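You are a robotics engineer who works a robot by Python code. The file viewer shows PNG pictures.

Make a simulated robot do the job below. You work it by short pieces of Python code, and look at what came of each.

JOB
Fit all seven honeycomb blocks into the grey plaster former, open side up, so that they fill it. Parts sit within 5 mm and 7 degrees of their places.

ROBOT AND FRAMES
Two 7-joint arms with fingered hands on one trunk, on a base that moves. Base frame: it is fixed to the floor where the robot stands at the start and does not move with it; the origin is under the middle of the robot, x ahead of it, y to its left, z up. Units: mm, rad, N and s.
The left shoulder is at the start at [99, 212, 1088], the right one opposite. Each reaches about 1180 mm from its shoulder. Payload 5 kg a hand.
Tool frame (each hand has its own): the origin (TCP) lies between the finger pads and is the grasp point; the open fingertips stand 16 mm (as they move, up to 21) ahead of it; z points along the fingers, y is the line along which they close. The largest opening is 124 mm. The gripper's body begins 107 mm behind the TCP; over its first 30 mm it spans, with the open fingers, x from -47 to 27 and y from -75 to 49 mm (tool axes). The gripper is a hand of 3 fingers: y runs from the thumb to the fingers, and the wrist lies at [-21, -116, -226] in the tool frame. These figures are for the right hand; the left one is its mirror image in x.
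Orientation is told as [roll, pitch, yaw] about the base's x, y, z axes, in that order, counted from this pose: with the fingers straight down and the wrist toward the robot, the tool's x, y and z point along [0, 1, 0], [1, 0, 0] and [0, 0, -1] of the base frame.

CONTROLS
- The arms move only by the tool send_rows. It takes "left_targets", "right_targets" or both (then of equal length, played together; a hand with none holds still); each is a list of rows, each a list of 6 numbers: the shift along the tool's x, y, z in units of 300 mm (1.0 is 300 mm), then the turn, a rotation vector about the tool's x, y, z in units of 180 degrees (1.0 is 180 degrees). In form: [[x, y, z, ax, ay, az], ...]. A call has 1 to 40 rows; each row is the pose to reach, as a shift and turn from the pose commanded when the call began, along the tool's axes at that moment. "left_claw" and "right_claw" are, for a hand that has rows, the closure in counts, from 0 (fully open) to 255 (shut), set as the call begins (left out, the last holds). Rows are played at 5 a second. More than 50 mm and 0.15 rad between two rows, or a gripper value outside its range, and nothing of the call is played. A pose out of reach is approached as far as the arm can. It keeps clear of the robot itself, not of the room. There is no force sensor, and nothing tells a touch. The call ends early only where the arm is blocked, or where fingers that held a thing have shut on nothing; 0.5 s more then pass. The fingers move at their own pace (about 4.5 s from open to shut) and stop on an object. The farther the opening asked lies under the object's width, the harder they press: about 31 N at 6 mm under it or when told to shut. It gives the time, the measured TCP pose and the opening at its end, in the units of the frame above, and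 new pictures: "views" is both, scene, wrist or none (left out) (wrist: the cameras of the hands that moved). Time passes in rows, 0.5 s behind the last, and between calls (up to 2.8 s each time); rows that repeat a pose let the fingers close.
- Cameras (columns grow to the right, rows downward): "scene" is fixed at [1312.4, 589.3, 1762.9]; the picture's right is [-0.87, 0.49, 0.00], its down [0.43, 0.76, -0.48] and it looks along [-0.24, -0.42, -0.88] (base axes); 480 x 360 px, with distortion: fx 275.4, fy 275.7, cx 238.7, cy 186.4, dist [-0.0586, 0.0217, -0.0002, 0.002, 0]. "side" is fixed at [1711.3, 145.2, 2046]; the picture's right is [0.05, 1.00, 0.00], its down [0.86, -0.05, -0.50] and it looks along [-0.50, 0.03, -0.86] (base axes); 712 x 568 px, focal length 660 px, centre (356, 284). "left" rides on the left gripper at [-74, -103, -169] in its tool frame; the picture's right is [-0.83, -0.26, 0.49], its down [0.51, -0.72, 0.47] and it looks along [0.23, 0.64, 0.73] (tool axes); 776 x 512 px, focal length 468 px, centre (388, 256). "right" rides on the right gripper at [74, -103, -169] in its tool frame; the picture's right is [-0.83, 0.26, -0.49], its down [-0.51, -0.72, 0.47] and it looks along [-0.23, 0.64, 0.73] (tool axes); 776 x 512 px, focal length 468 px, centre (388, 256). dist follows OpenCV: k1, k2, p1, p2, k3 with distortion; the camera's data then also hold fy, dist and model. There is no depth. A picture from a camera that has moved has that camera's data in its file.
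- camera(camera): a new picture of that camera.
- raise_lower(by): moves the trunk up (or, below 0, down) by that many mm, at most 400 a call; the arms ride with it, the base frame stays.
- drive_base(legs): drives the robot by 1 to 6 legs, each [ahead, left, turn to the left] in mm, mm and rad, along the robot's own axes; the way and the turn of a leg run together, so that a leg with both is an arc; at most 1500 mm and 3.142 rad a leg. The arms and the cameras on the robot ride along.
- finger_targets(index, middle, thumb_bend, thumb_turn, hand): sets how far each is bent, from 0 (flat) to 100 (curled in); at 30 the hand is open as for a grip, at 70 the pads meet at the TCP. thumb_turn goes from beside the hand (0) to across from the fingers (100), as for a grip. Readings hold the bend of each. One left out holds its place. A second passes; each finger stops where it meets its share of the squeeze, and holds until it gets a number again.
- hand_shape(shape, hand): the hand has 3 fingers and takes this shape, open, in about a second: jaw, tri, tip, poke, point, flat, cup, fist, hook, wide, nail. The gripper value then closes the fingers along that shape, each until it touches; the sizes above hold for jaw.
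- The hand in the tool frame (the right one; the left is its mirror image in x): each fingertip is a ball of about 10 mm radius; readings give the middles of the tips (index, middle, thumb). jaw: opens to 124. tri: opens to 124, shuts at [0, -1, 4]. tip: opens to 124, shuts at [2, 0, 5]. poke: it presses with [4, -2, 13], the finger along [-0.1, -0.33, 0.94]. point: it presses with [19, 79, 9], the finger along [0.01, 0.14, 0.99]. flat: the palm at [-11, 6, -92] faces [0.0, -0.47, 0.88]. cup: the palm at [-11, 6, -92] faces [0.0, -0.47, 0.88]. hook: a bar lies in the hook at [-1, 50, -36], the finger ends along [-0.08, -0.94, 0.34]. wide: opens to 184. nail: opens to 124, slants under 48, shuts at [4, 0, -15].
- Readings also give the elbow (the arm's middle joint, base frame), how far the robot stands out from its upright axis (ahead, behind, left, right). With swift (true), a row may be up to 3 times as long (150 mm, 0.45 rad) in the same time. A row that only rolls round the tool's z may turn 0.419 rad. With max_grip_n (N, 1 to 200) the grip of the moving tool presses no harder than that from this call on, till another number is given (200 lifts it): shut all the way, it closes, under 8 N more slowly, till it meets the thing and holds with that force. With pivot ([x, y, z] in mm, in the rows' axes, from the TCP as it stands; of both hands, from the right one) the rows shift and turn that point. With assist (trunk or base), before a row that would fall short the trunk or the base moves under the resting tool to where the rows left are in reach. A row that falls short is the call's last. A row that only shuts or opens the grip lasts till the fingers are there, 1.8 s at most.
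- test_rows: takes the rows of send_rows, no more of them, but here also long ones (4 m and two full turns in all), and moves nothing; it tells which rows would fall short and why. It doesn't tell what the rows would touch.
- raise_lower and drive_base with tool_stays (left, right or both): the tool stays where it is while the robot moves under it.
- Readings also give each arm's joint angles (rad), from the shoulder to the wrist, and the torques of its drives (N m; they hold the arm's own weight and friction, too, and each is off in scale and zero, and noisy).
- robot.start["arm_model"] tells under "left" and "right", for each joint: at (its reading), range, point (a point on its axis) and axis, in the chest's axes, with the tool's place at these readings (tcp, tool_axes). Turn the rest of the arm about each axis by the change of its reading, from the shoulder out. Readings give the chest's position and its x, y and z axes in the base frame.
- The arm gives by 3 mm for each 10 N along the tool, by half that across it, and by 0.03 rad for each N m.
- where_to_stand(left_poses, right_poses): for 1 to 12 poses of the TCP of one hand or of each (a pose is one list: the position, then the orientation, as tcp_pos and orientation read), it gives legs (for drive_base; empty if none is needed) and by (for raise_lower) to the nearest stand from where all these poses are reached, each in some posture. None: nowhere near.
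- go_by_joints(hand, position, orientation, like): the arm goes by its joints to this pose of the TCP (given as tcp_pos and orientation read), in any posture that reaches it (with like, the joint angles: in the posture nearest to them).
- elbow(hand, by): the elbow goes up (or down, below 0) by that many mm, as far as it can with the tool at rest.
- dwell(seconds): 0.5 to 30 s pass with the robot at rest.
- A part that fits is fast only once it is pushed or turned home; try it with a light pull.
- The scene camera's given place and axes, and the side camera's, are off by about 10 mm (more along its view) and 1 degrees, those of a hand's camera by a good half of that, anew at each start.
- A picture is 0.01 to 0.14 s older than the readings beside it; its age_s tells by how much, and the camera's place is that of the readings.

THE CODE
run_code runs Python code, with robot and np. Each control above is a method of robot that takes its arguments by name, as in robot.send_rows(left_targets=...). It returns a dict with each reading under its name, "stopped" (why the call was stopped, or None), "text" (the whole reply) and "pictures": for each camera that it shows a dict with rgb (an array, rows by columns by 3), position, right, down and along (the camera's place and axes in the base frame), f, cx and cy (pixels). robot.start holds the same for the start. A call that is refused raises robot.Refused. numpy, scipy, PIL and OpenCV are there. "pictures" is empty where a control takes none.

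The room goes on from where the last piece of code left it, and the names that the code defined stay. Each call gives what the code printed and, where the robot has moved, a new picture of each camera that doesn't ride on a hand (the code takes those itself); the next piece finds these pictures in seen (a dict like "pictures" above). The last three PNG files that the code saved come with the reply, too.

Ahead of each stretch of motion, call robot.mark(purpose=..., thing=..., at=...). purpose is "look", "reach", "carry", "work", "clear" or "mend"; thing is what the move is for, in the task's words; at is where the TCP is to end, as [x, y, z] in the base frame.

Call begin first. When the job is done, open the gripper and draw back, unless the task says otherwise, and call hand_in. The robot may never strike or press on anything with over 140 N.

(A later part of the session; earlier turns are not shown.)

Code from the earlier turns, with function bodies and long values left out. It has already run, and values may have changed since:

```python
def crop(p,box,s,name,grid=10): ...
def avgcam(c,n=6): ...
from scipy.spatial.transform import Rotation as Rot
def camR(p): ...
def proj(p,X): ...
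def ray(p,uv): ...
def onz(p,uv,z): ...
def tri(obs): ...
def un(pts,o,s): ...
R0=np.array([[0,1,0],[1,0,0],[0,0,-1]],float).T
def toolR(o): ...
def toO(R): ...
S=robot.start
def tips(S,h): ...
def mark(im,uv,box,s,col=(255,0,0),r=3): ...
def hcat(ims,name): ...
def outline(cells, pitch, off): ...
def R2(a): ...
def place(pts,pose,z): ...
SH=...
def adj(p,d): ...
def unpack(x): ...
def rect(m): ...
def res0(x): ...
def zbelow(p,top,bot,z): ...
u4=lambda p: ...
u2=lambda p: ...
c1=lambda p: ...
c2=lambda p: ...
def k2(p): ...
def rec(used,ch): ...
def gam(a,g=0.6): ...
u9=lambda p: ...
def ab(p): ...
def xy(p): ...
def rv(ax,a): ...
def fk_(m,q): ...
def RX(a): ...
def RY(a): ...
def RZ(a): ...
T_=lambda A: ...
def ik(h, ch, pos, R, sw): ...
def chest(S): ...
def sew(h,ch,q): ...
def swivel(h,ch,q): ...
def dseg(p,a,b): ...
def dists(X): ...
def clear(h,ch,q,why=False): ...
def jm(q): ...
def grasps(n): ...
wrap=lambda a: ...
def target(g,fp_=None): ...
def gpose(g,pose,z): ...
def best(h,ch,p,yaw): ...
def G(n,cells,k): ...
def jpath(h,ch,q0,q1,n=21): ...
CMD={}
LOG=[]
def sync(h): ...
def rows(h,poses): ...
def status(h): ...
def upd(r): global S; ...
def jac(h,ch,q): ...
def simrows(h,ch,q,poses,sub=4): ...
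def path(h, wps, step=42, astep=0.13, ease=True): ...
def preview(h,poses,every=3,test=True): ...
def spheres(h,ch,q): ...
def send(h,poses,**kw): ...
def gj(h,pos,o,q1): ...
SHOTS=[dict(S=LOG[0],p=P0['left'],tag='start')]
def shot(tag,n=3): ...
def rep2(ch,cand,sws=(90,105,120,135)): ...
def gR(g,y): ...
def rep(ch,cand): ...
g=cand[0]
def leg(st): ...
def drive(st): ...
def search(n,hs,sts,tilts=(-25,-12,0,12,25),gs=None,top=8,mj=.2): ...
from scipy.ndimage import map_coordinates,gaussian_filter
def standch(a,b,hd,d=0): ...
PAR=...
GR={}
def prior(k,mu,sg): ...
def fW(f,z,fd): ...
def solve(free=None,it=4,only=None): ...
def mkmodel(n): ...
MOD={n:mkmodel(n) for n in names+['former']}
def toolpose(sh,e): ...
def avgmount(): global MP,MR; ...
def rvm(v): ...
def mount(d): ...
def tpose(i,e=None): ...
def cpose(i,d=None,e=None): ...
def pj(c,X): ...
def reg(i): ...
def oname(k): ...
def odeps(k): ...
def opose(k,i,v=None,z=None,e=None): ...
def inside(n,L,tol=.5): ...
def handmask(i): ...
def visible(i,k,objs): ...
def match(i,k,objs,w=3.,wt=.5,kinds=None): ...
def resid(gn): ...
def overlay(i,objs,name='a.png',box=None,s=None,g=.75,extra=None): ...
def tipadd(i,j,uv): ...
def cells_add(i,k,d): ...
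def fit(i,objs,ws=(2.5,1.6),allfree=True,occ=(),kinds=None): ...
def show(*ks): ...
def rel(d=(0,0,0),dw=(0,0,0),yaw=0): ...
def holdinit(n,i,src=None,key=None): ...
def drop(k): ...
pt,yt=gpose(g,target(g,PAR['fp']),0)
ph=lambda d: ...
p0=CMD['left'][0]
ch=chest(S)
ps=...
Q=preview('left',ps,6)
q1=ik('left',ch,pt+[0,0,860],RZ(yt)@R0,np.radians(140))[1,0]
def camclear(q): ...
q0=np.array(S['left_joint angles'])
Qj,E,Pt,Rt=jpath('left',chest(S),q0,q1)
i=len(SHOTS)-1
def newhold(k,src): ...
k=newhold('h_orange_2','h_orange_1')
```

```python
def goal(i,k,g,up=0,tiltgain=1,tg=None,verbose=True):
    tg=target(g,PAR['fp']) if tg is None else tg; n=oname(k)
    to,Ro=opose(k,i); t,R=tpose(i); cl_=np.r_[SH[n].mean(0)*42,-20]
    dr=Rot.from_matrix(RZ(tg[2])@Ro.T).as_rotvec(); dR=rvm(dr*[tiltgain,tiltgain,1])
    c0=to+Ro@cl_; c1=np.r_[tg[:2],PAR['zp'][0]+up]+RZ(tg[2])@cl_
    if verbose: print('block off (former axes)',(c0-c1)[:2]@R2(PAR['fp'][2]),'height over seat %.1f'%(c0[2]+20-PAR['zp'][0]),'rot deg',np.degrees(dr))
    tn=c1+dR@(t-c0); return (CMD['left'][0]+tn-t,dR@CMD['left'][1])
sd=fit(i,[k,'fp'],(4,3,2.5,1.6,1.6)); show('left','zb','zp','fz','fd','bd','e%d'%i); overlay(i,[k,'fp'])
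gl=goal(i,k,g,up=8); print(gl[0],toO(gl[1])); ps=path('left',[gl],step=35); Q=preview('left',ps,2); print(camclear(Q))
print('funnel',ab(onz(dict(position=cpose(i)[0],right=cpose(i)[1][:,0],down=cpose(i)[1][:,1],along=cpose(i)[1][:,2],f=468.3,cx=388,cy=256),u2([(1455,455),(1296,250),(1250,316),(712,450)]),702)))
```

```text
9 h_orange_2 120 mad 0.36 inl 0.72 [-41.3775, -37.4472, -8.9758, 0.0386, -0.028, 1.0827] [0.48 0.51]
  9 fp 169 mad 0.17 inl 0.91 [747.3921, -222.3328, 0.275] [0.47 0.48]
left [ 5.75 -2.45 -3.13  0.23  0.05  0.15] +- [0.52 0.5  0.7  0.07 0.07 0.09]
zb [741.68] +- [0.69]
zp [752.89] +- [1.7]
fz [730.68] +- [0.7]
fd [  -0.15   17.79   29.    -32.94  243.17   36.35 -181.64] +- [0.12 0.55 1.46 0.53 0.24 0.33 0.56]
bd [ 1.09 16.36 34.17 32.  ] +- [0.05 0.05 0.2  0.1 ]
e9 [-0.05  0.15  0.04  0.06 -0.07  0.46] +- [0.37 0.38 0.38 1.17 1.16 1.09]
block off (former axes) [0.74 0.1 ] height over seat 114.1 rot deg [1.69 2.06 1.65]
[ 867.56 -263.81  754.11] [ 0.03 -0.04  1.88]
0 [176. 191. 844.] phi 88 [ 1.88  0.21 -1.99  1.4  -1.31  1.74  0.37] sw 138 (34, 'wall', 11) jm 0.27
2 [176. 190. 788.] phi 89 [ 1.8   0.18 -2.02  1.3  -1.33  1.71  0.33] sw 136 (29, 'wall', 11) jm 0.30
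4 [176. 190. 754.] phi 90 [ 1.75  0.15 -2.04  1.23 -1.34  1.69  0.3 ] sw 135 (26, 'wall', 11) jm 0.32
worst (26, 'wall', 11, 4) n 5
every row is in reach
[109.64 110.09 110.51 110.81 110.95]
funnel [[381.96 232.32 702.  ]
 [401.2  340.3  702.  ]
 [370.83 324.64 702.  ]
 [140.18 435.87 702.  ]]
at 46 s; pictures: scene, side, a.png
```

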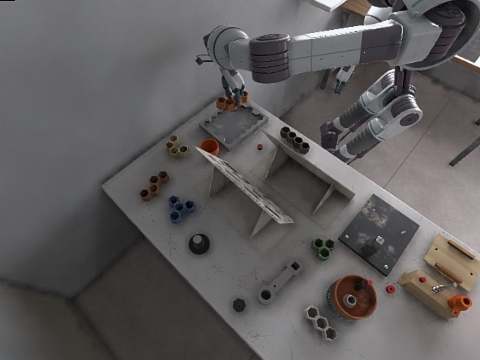

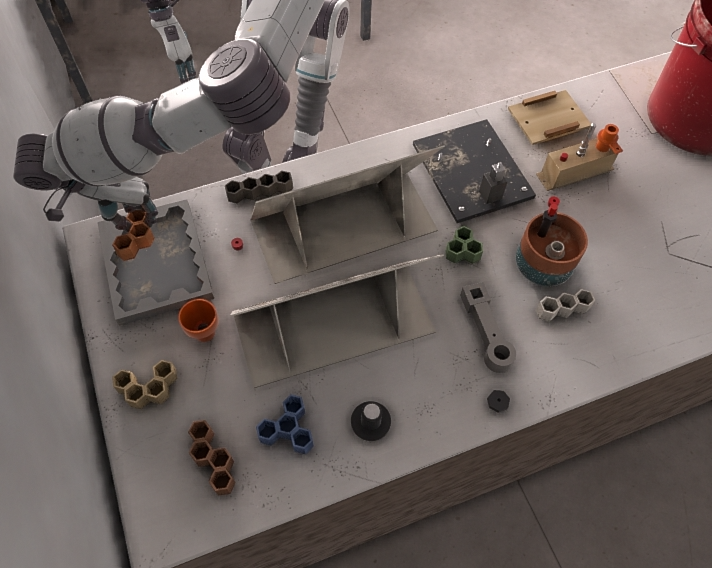

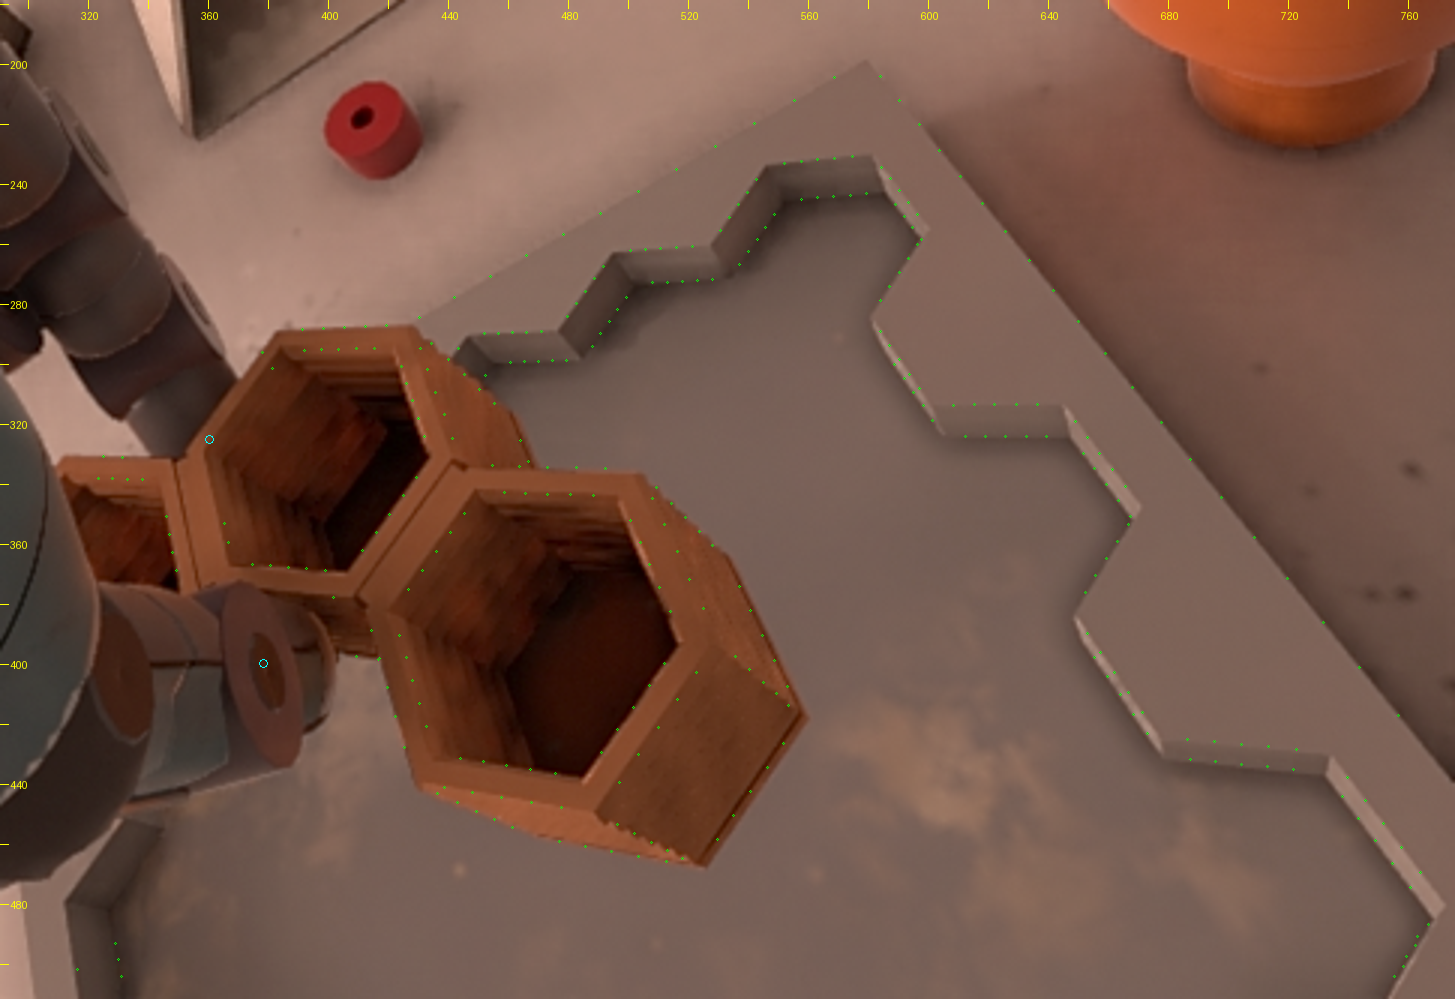

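```python
r=send('left',ps); shot('orange low'); i=len(SHOTS)-1; k=newhold('h_orange_3','h_orange_2')
sd=fit(i,[k,'fp'],(4,3,2.5,1.6,1.6)); show('left','zb','zp','fz','fd','e%d'%i); overlay(i,[k,'fp']); gl=goal(i,k,g,up=0); print(gl[0],toO(gl[1]))
```

```text
t 47.6 stop None tcp [ 869.1 -264.8  755.2] ab [177. 189. 755.] o [0.025, -0.036, 1.872] err [ 1.54 -0.99  1.09] gap 21.7
  q [ 1.75  0.15 -2.03  1.23 -1.36  1.7   0.3 ] sw 135 elbow [ 263.  437. 1196.] chest [-254.  613. 1308.] pitch 0.366 (25, 'wall', 11, 0)
shot 10 orange low
  10 h_orange_3 114 mad 0.42 inl 0.70 [-40.8744, -37.3984, -9.7871, 0.0429, -0.0621, 1.0835] [0.46 0.49]
  10 fp 177 mad 0.12 inl 0.94 [747.5499, -222.0974, 0.2742] [0.42 0.44]
left [ 5.79 -2.28 -2.81  0.26  0.05  0.15] +- [0.49 0.48 0.6  0.07 0.07 0.08]
zb [741.49] +- [0.64]
zp [753.04] +- [1.63]
fz [731.32] +- [0.6]
fd [  -0.13   17.86   29.41  -33.05  243.07   36.32 -181.57] +- [0.09 0.29 1.44 0.45 0.17 0.26 0.55]
e10 [-0.12 -0.29 -0.28 -0.28  0.16  0.2 ] +- [0.29 0.31 0.33 1.09 1.1  0.99]
block off (former axes) [ 1.62 -0.3 ] height over seat 7.9 rot deg [-0.38  2.16  0.49]
[ 866.38 -263.85  746.05] [ 0.06 -0.04  1.88]
at 48 s; pictures: scene, side, hand.png, a.png
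```

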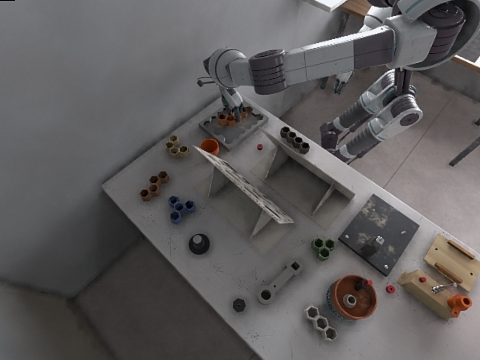

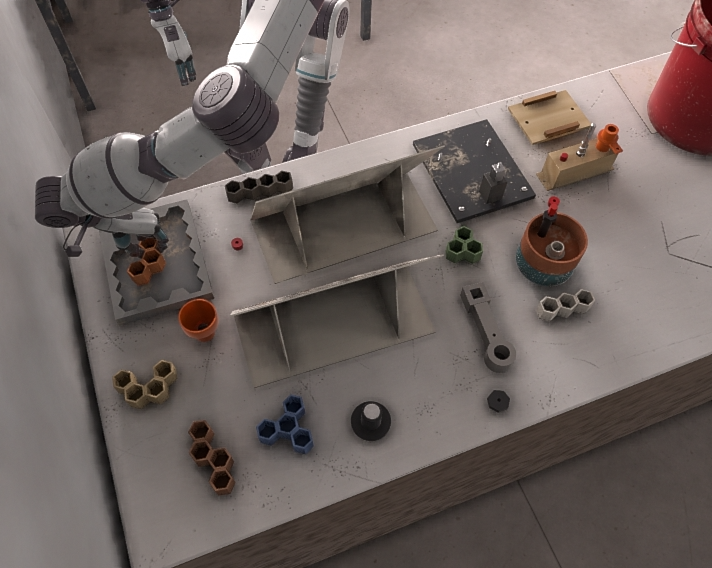

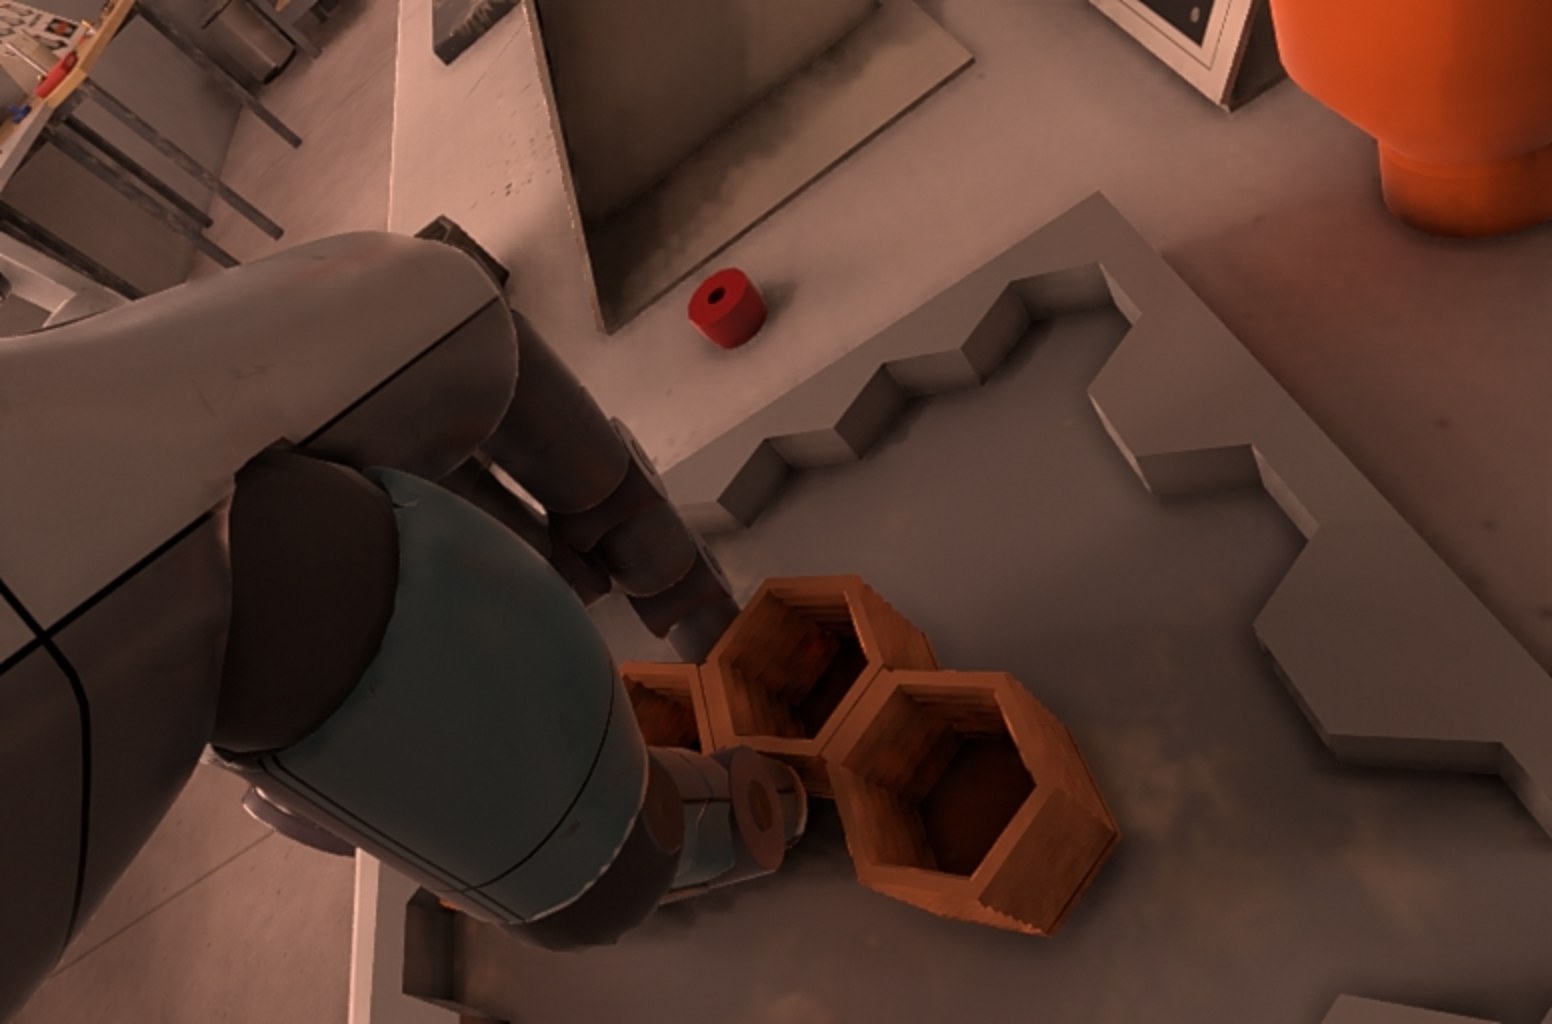

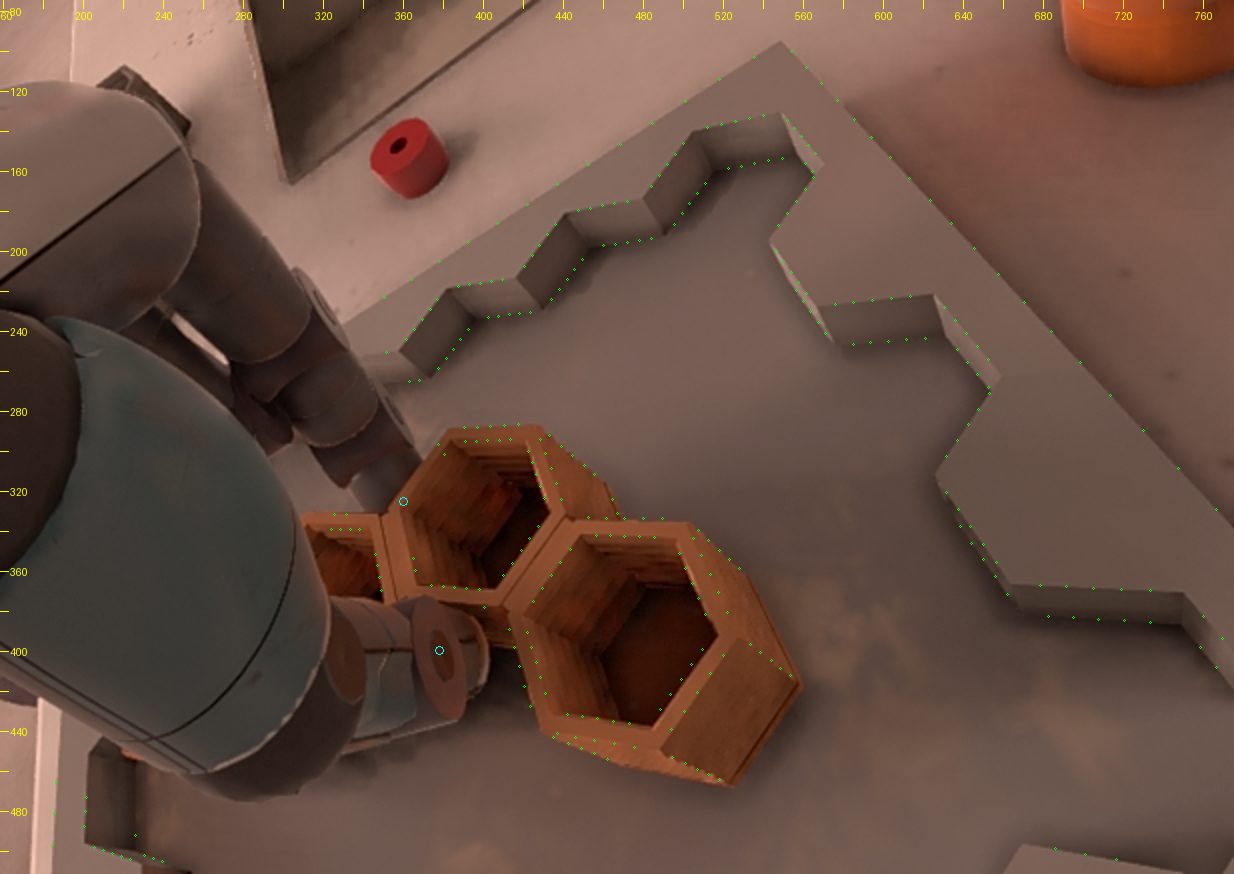

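```python
def ticks(i,k,box,s,zs=(0,10,20,30,34,36,38,40)):
    n=oname(k);t,R=opose(k,i);O=outline(SH[n],42,-PAR['bd'][0]); X=np.concatenate([np.c_[O,np.full(len(O),-z)] for z in zs])@R.T+t
    im=crop(gam(SHOTS[i]['p']['rgb'],.6),box,s,None); mark(im,pj(cpose(i),X),box,s,(0,255,0),2); return im
ticks(5,'t_blue',(225,0,380,140),9).save('a.png'); ticks(5,'t_orange',(405,315,570,470),8).save('b.png'); ticks(10,k,(405,315,570,475),8).save('c.png')
for i_,k_ in [(5,'t_orange'),(7,'h_orange_1'),(9,'h_orange_2'),(10,'h_orange_3')]:
    r_=resid('m%d_%s'%(i_,k_));K=SHOTS[i_]['m'][k_][1]
    for kk in set(K): print(i_,kk,np.round(r_[K==kk],1).tolist())
```

```text
5 bot [-1.5, 0.4, -1.6, -1.5, 0.4, -0.7, -0.1, -0.2, 0.0, 0.2, -1.4, -1.2, 0.5, -0.9, 0.2, -0.1, 0.1, -0.5]
5 top [0.3, 1.3, 1.2, 1.4, 1.3, 1.2, 0.4, 0.4, 0.4, 0.5, 0.6, 1.0, 1.0, 0.9, 0.4, 0.1, 0.4, 0.2, -0.1, 0.2, -0.1, -0.1, -0.1, -0.1, 1.1, 0.0, -0.1, -1.0, -1.3, 0.7, 0.8, 0.3, 0.5, 0.8, 0.2, 1.2, -1.4]
5 vert [0.1, 0.8, 1.2, 0.5, 1.3, 1.2, 1.4, 0.8, 0.8, 1.1, 1.0, 1.2, 0.9, 0.8, 0.1, -0.6, -0.3, -0.6, -0.6, -0.6, -0.8, -0.8, -0.6, -0.5, -0.0, 0.5, -0.1, 0.0, -0.8]
5 in [-0.3, -0.2, -0.2, -0.6, 1.0, 1.1, 1.0, 1.0, 0.1, 0.0, 0.5, 0.1, 0.1, 0.4, 0.7, 0.7, 0.7, 0.6, 0.5, 0.3, 0.5, 0.0, 0.2, -0.3, 0.1, 0.5, 0.1, 0.1, -0.0, 0.0, 0.1, -0.0, 0.1, -0.3, -0.4, -0.6, 0.3, 0.3, 0.3, -0.3, -0.4, -0.4, -0.6, -0.7]
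7 bot [0.0, 0.0, -0.1, -0.0, 0.0, 0.2, 1.1, 0.3, 0.1, 0.2, -1.0, -0.1, -0.1, 1.4, -0.9]
7 top [0.0, -0.0, 1.3, -0.8, -0.2, -0.3, 1.4, 0.7, 0.9, -0.5, 0.6, 0.9, 0.3, -0.1, 1.2, 1.4, 0.4, 0.2, 0.0, -0.2, 0.5, 0.0, -0.2, 0.1, 0.3, 0.8, 1.4, -0.3, 0.1, 0.2, -0.3, 0.1, 1.3, 1.4, 1.2, 1.0, 1.4]
7 vert [-0.5, -0.0, 0.6, 0.3, -0.2, 0.9, 0.5, 0.9, 0.7, 0.7, 0.2, 0.6, 0.2, 0.8, 0.4, 0.1, -0.6, 0.5, -0.2]
7 in [0.2, 0.4, -0.1, -0.9, -0.9, 0.4, 0.6, 0.5, -0.3, 0.0, -0.2, -0.2, -0.3, 0.3, 0.5, 0.9, 0.5, 0.3, -0.8, -0.6, 0.1, 0.3, -0.9, -0.5, 0.1, 0.1, -0.0, 0.0, -0.0, 0.4, 0.0, 0.2, 0.0, -0.4, -1.2, 1.5, 0.2, 0.3, 0.3, 0.0, -0.2, -1.2]
9 bot [-0.2, -0.2, -0.2, -0.1, 0.0, 0.3, 0.3, 0.4, 0.4, 0.3, 0.4, 0.4, -0.1, -0.2, 0.2, 0.0, -0.1, 0.2, -0.1]
9 top [1.4, 1.3, 1.4, 1.5, 1.4, -0.3, -0.6, -0.8, 1.1, 0.3, 1.4, -0.2, 0.4, 0.2, -0.1, -0.2, 0.3, -0.8, -0.3, -0.2, 0.4, -0.0, 0.4, -0.1, 0.1, 0.2, 0.5, 0.4, 0.6, 0.4, 0.2]
9 vert [-0.9, -0.5, -0.3, 0.4, 0.1, -0.5, 0.0, 0.2, 0.2, 0.6, 0.3, 0.7, 1.1, 1.1, 1.1, -1.4, -1.1, -0.4, 0.0, 0.4, -1.1, -0.8, -0.5, 0.4, 1.0]
9 in [0.9, -0.8, -0.4, -0.3, -0.2, -0.5, -0.4, -0.1, -0.1, -0.3, 0.0, -0.1, 1.2, -0.1, -0.1, -0.3, -0.2, -0.8, -0.6, -0.4, -1.0, 1.4, -0.8, -0.3, 0.0, -0.5, -0.1, -0.0, 0.1, 0.2, 0.3, 0.4, 1.5, 1.6, 1.6, 1.5, 1.3, -0.9, -0.1, -0.2, -0.1, -0.0, -0.2, 0.6, 1.6]
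10 bot [-0.4, -0.3, -0.6]
10 top [-0.5, -0.6, -0.6, -0.8, -0.7, 0.6, 1.0, 0.7, 0.7, 0.8, 1.5, 0.8, 1.1, 0.6, 0.7, 0.9, 0.6, 0.8, 0.6, 0.3, -0.1, 0.1, 0.0, -0.5, -0.4, -1.4, 1.3, 1.1, 1.1, 1.2, 1.2, 1.1, 0.2, 1.3, 1.2, 1.0]
10 vert [-0.5, -0.4, -0.1, -0.2, -0.7, 0.5, 0.3, 0.4, 0.2, -0.0, 0.5, 0.5, 0.4, 0.1, -0.3, -0.7, -0.8, -0.6, -0.4, -0.2, 0.1, -0.3, -0.0, 0.3, 0.3]
10 in [-0.2, -0.4, -0.3, -0.4, -0.5, -1.1, -0.5, -0.5, 0.7, -0.5, 0.0, 0.3, 0.4, 0.4, 0.1, -0.2, -0.1, 0.1, 0.0, -0.2, -0.4, -0.3, -0.2, -0.9, -0.8, -1.2, -0.1, 0.4, 0.6, 0.0, 0.4, -0.8, -0.8, -0.8, -0.9, -0.9, 0.2, 0.3, 0.4, -0.0, -0.1, -0.9, 0.2, -0.0, -0.1, -0.1, -0.1, 0.9, 0.4, 0.3]
at 48 s; pictures: a.png, b.png, c.png
```

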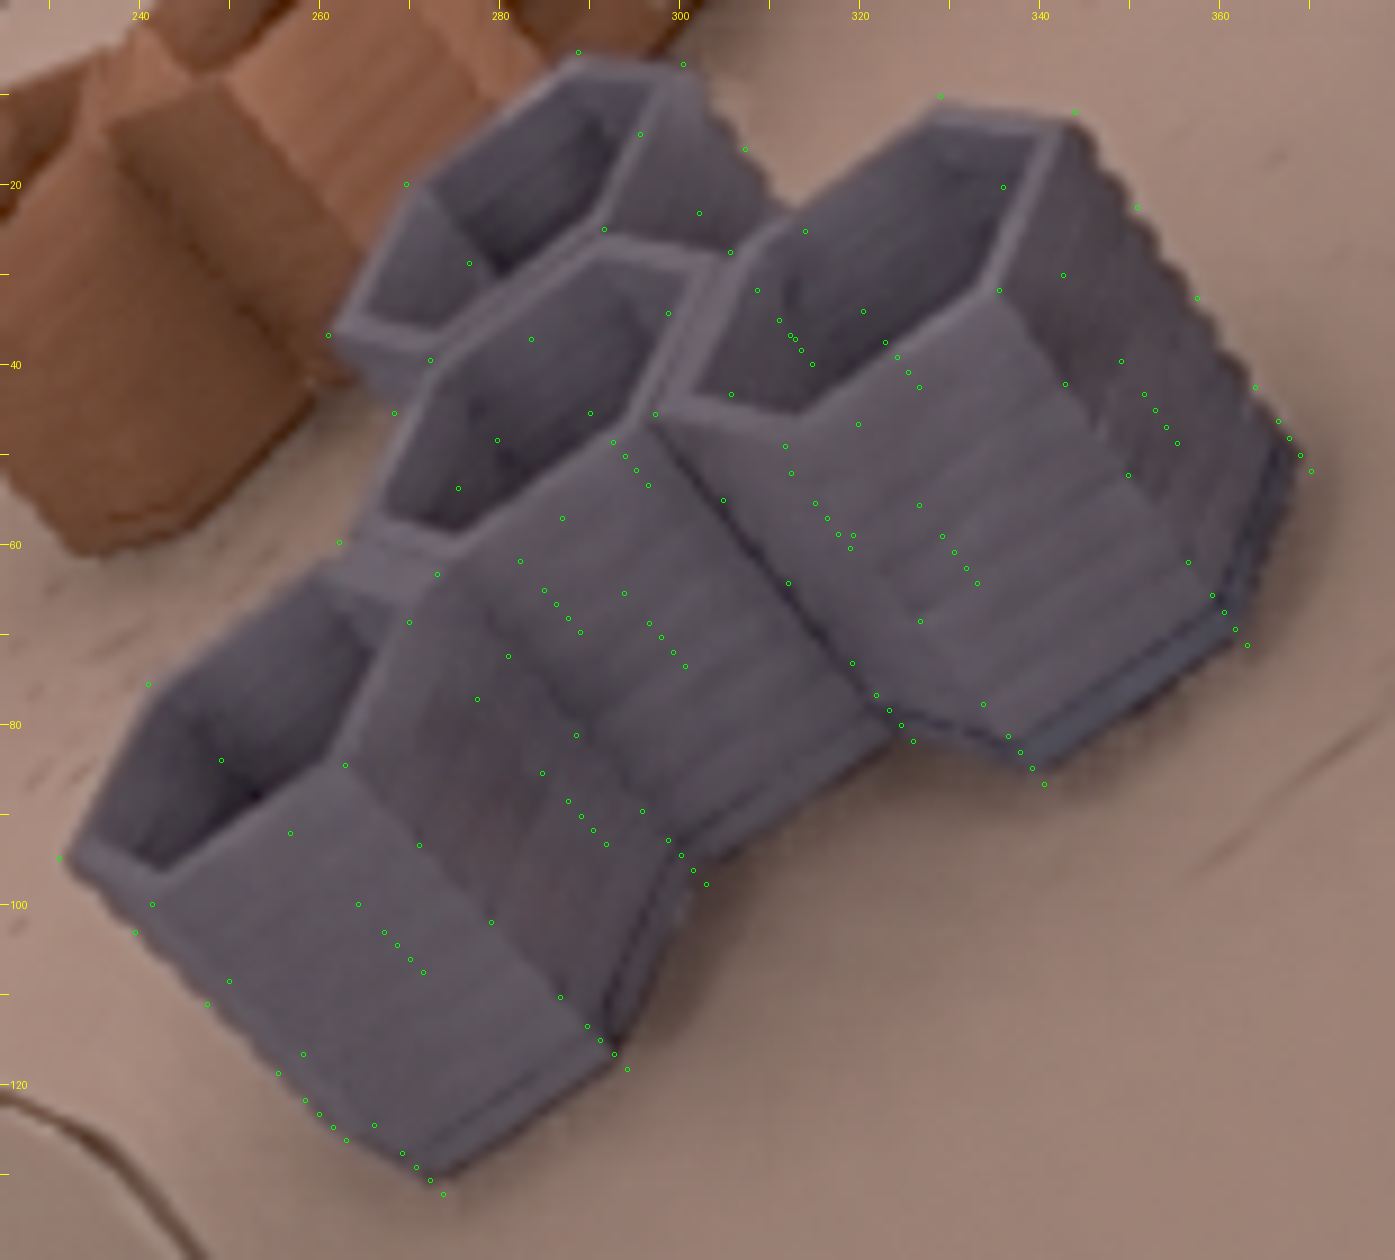

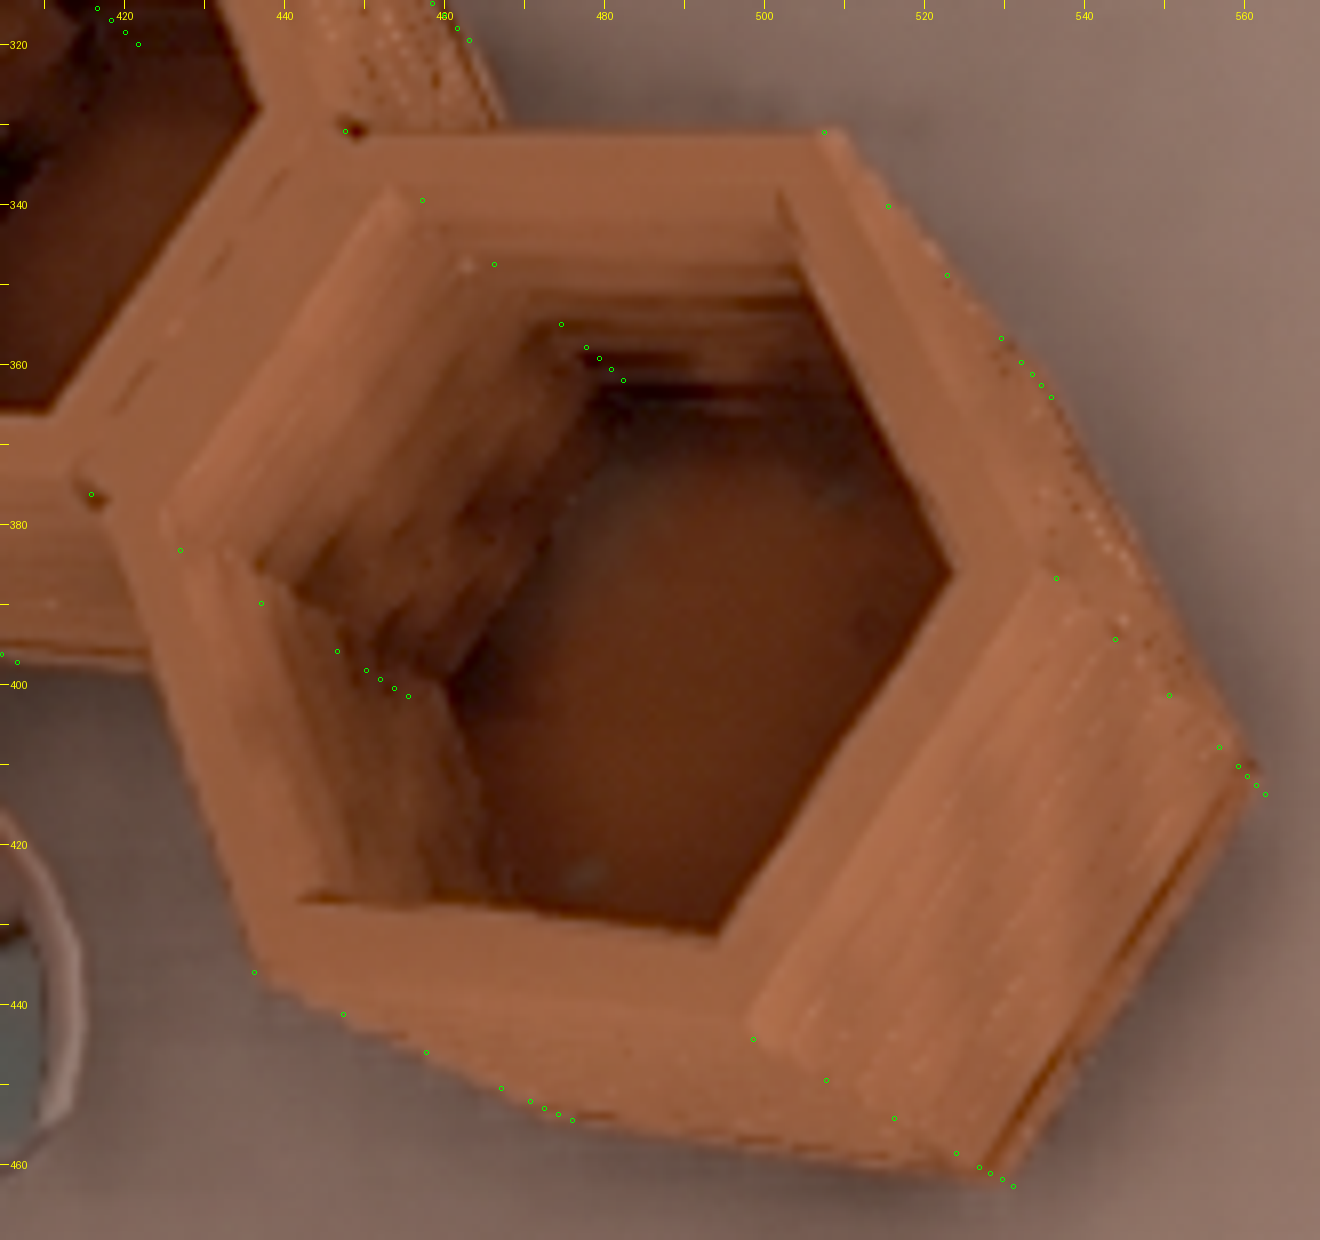

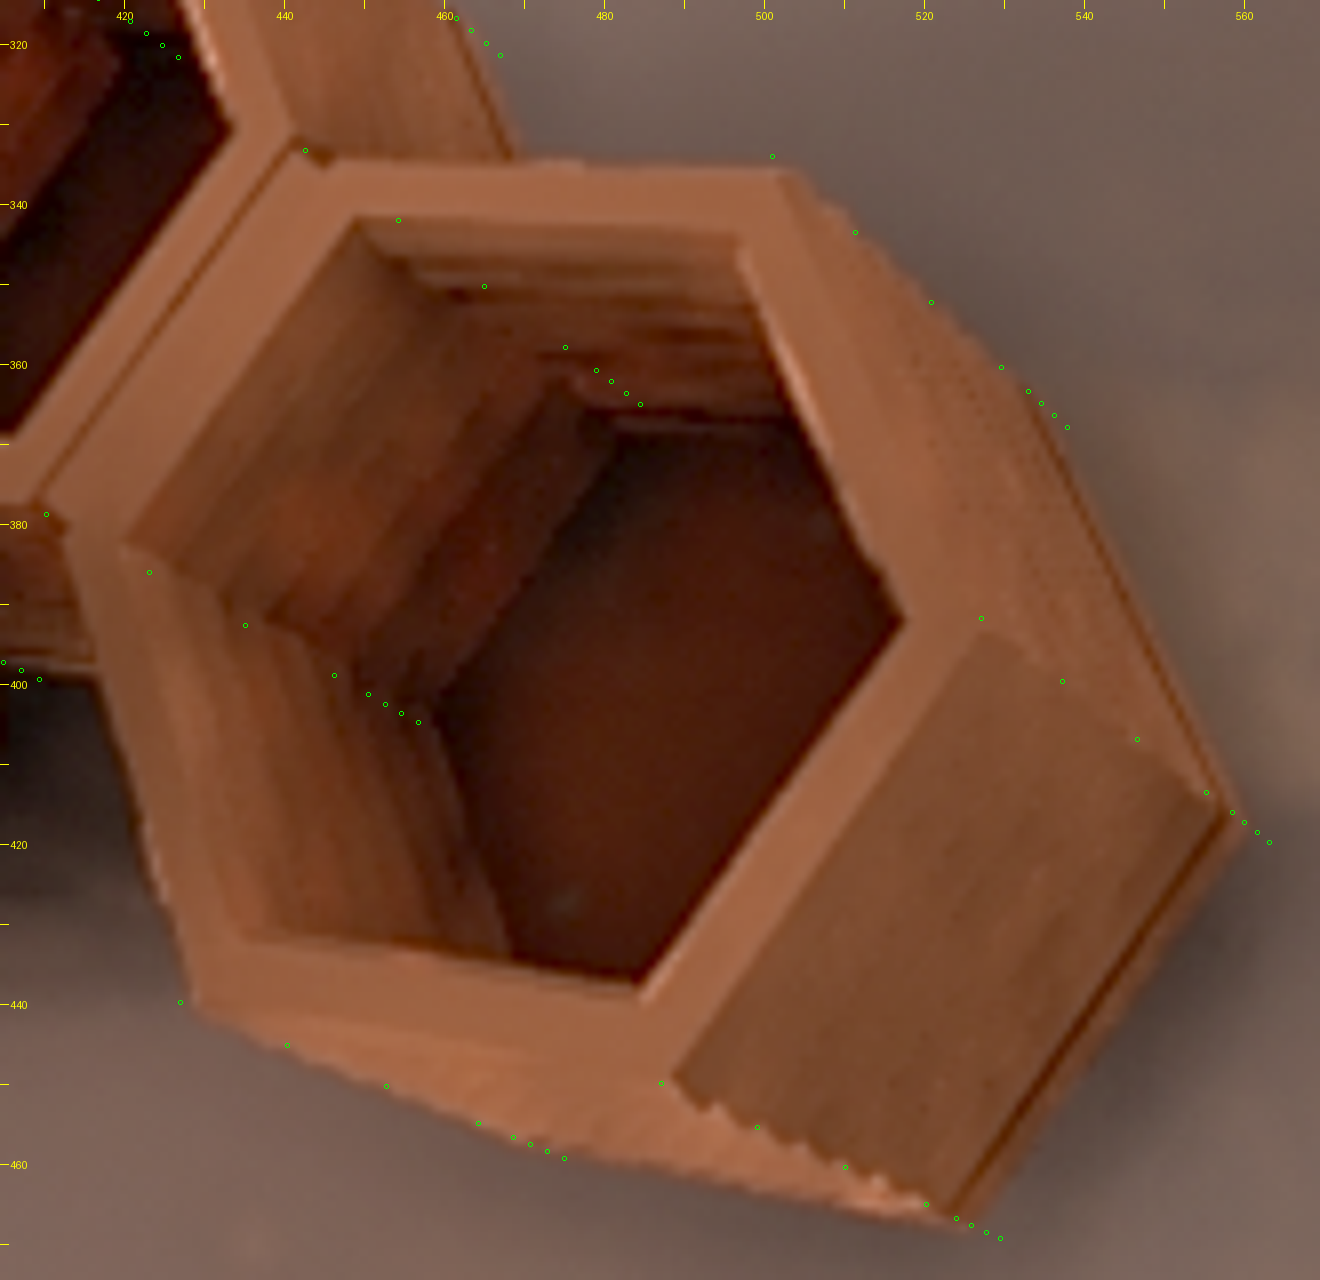

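```python
BIAS={}
def match(i,k,objs,w=3.,wt=.5,kinds=None):
    e=reg(i);sh=SHOTS[i];n=oname(k)
    if 'g2' not in sh:
        a=sh['p']['rgb'].astype(float)+8
        sh['g2']=gaussian_filter(np.stack([np.sqrt(a.mean(2))*1.7,7*np.log(a[...,0]/a[...,1]),7*np.log(a[...,2]/a[...,1])],-1),(.6,.6,0))
    u,nr,ok=visible(i,k,objs);A,Tn,K,I=MOD[n]
    if kinds: ok&=np.isin(K,kinds)
    bias=BIAS[n] if k[0]=='h' and n in BIAS else np.zeros(len(u)); u=u-nr*bias[:,None]
    idx=np.where(ok)[0]; gn='m%d_%s'%(i,k); GR.pop(gn,None)
    if len(idx)<6: return 0
    s=np.arange(-w-.5,w+.51,.25);tg=np.c_[nr[:,1],-nr[:,0]]
    pts=u[idx][:,None,None]+nr[idx][:,None,None]*s[None,:,None,None]+tg[idx][:,None,None]*np.array([-2,-1,0,1,2.])[None,None,:,None]
    v=np.stack([map_coordinates(sh['g2'][...,c],[pts[...,1],pts[...,0]],order=1,mode='nearest').mean(2) for c in range(3)],-1)
    if n in('orange','brown','tan','green','blue'): v[K[idx]=='bot',:,0]*=.3
    gm=np.linalg.norm(v[:,4:]-v[:,:-4],axis=2);s=s[2:-2]
    pk=np.zeros_like(gm,bool);pk[:,1:-1]=(gm[:,1:-1]>=gm[:,2:])&(gm[:,1:-1]>=gm[:,:-2])
    sc=gm**.7*pk*np.exp(-.5*(s/(.8*w))**2);j=sc.argmax(1);ar=np.arange(len(idx));good=(sc[ar,j]>0)&(gm[ar,j]>(.1 if n=='former' else .17));j=np.clip(j,1,len(s)-2)
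    a,b,c=gm[ar,j-1],gm[ar,j],gm[ar,j+1];so=s[j]+.25*np.clip(.5*(a-c)/(a-2*b+c-1e-9),-1,1)
    idx=idx[good];m=u[idx]+nr[idx]*(so[good]+bias[idx])[:,None];N=nr[idx];AA=A[idx]
    if len(idx)<6: return 0
    sca=1 if n=='former' else .55
    def f(d,e,v,z,dm):
        t,R=opose(k,i,v,z,e); return ((pj(cpose(i,d,e),(np.r_[1,dm]@AA)@R.T+t)-m)*N).sum(1)*sca
    GR[gn]=(['left',e]+odeps(k),f,wt*(1.5 if n=='former' else 1)); sh.setdefault('m',{})[k]=(m,K[idx],idx); return len(idx)
def setbias(i,k):
    n=oname(k);I=MOD[n][3];r_=resid('m%d_%s'%(i,k))/.55;idx=SHOTS[i]['m'][k][2];b=np.zeros(len(I))
    for e in set(I[idx]):
        v=r_[I[idx]==e]
        if len(v)>=3 and np.median(np.abs(v-np.median(v)))<.4: b[I==e]=np.median(v)
    BIAS[n]=b
prior('bd',[1.2,16.3,38.8,35],[.5,.5,1,.1]); PAR['bd'][2:]=[38.6,35]
GR['ht']=(['fz','zb','fd','bd'],lambda a,b,c,d:np.array([(b[0]-(a[0]-c[2])-d[2])/.3]),False)
SEEN={2:['t_tan'],4:['t_orange','t_blue','t_brown'],5:['t_orange','t_blue','t_brown'],6:['h_orange_0','t_blue'],7:['h_orange_1','t_blue'],9:['h_orange_2','fp'],10:['h_orange_3','fp']}
for w in (3,2.2,2):
    for i_,ob in SEEN.items():
        for k_ in ob: match(i_,k_,ob,w)
    sd=solve(it=2)
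show('left','zb','zp','fz','fd','bd'); print([np.round(PAR['h_orange_%d'%j],3).tolist() for j in range(4)])
setbias(5,'t_orange')
for i_ in (6,7,9,10): sd=fit(i_,SEEN[i_],(2.5,2,1.6),allfree=False)
sd=solve(it=2); gl=goal(i,k,g,up=0); overlay(i,[k]);
```

```text
left [ 5.88 -2.07 -2.74  0.31  0.04  0.15] +- [0.5  0.5  0.6  0.07 0.07 0.08]
zb [741.81] +- [0.68]
zp [752.49] +- [0.89]
fz [731.43] +- [0.59]
fd [  -0.13   17.76   28.44  -32.92  243.06   36.32 -181.58] +- [0.08 0.23 0.7  0.42 0.14 0.23 0.55]
bd [ 1.22 16.59 38.81 35.  ] +- [0.08 0.07 0.27 0.1 ]
[[-41.187, -35.734, -7.389, 0.019, -0.012, 1.052], [-41.264, -37.152, -6.427, 0.006, -0.011, 1.076], [-40.738, -37.079, -8.491, 0.025, -0.043, 1.086], [-40.684, -37.16, -8.625, 0.022, -0.05, 1.087]]
  6 h_orange_0 142 mad 0.10 inl 1.00 [-40.9958, -35.4905, -6.2773, 0.0017, -0.0021, 1.0508] [0.23 0.31]
  6 t_blue 269 mad 0.13 inl 1.00 [1289.8968, 47.4299, 0.7458] [0.16 0.19]
  7 h_orange_1 132 mad 0.12 inl 1.00 [-41.3687, -37.2548, -6.3974, 0.0037, 0.0014, 1.0746] [0.24 0.31]
  7 t_blue 269 mad 0.13 inl 1.00 [1289.8936, 47.4333, 0.7458] [0.16 0.19]
  9 h_orange_2 137 mad 0.15 inl 1.00 [-40.6491, -36.9481, -7.8692, 0.0144, -0.0337, 1.0863] [0.23 0.31]
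  9 fp 173 mad 0.15 inl 0.98 [747.5303, -222.0658, 0.2738] [0.06 0.11]
  10 h_orange_3 119 mad 0.13 inl 0.99 [-40.7414, -37.166, -8.4628, 0.019, -0.0383, 1.0857] [0.28 0.43]
  10 fp 178 mad 0.11 inl 0.94 [747.5304, -222.0668, 0.2738] [0.07 0.12]
block off (former axes) [1.01 0.53] height over seat 9.1 rot deg [-1.29  0.43  0.57]
at 48 s; pictures: a.png
```

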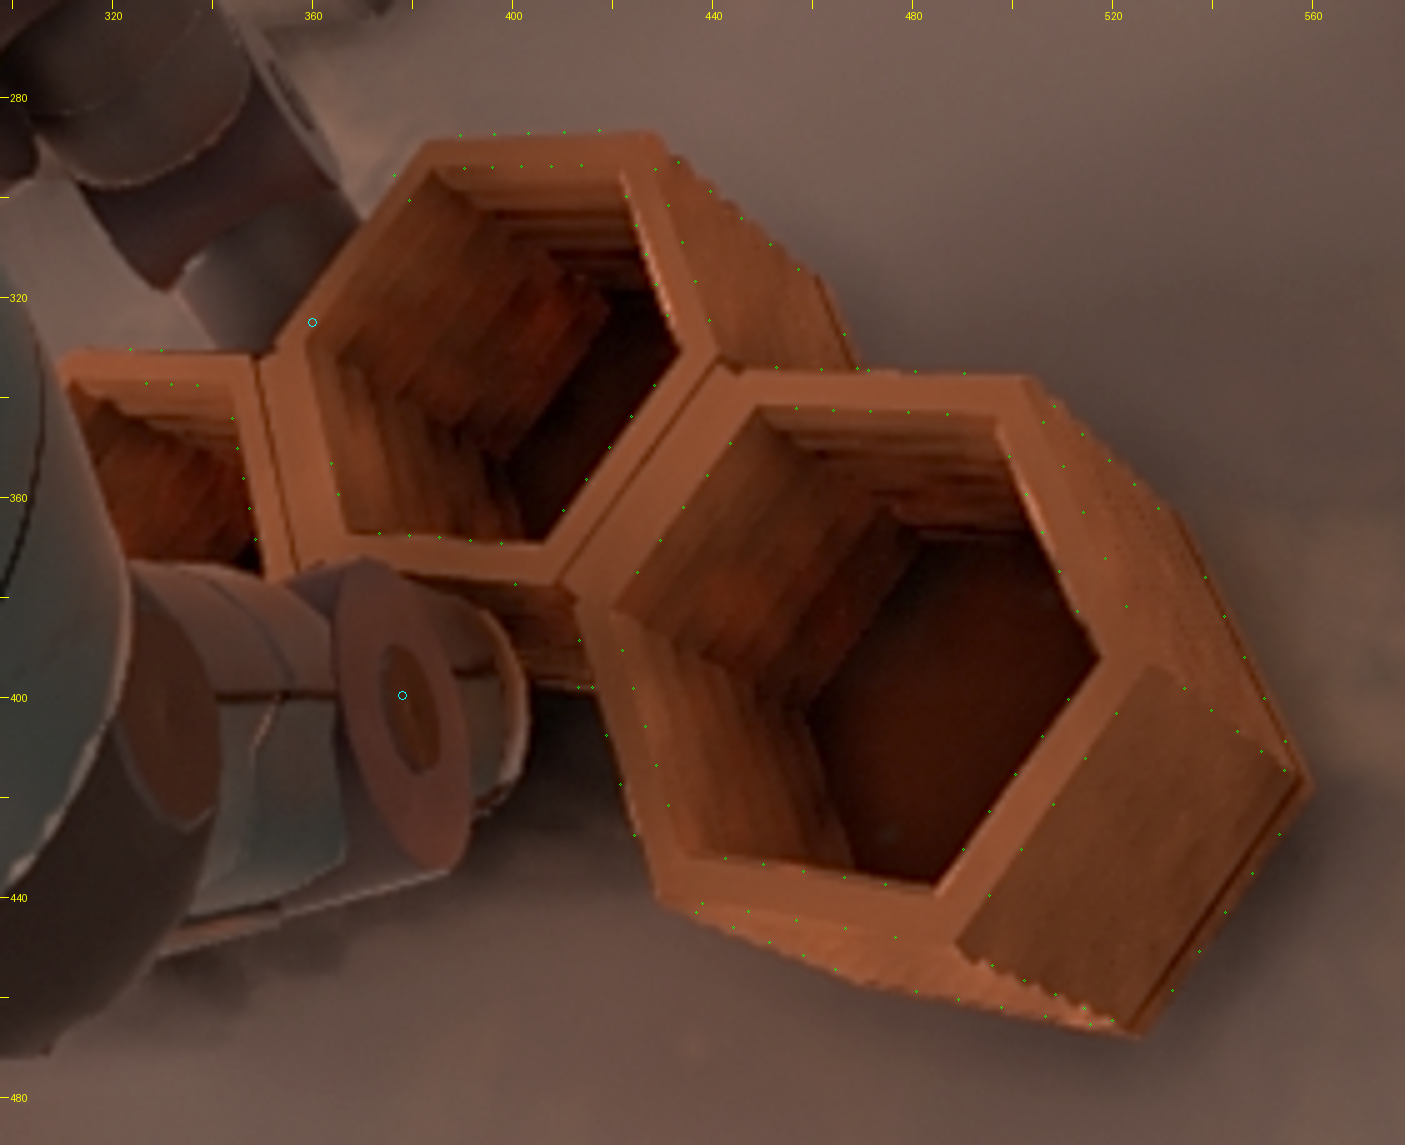

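```python
def lin(gl,n):
    p0,Rc=CMD['left']; dr=Rot.from_matrix(gl[1]@Rc.T).as_rotvec()
    return [(p0+(gl[0]-p0)*t,rvm(dr*t)@Rc) for t in np.arange(1,n+1)/n]
HN={'orange':3}
def look(n,tag,others=('fp',),ws=(4,3,2.2,1.6),img=True):
    global i,k,sd
    shot(n+' '+tag); i=len(SHOTS)-1; HN[n]+=1; k=newhold('h_%s_%d'%(n,HN[n]),'h_%s_%d'%(n,HN[n]-1))
    SEEN[i]=[k]+list(others); sd=fit(i,SEEN[i],ws)
    if img: overlay(i,SEEN[i])
gl=goal(i,k,g,up=-.3); r=send('left',lin(gl,3)); print(S['left_joint torques']); look('orange','set'); gl=goal(i,k,g)
```

```text
block off (former axes) [1.01 0.53] height over seat 9.1 rot deg [-1.29  0.43  0.57]
t 48.6 stop None tcp [ 867.8 -262.8  746.9] ab [176. 191. 747.] o [0.041, -0.017, 1.885] err [1.06 1.45 2.41] gap 21.6
  q [ 1.73  0.16 -2.02  1.23 -1.36  1.67  0.29] sw 134 elbow [ 265.  441. 1188.] chest [-255.  615. 1308.] pitch 0.366 (32, 'wall', 11, 0)
[42.89, -2.0, 10.39, -2.67, -0.38, -0.04, 0.09]
shot 11 orange set
  11 h_orange_4 120 mad 0.15 inl 1.00 [-40.795, -36.8286, -9.0819, 0.0249, -0.037, 1.0844] [0.51 0.61]
  11 fp 173 mad 0.15 inl 0.96 [747.5328, -222.1503, 0.2738] [0.41 0.43]
block off (former axes) [0.09 1.44] height over seat 1.5 rot deg [ 0.41 -0.16 -0.32]
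at 49 s; pictures: scene, side, hand.png, a.png
```

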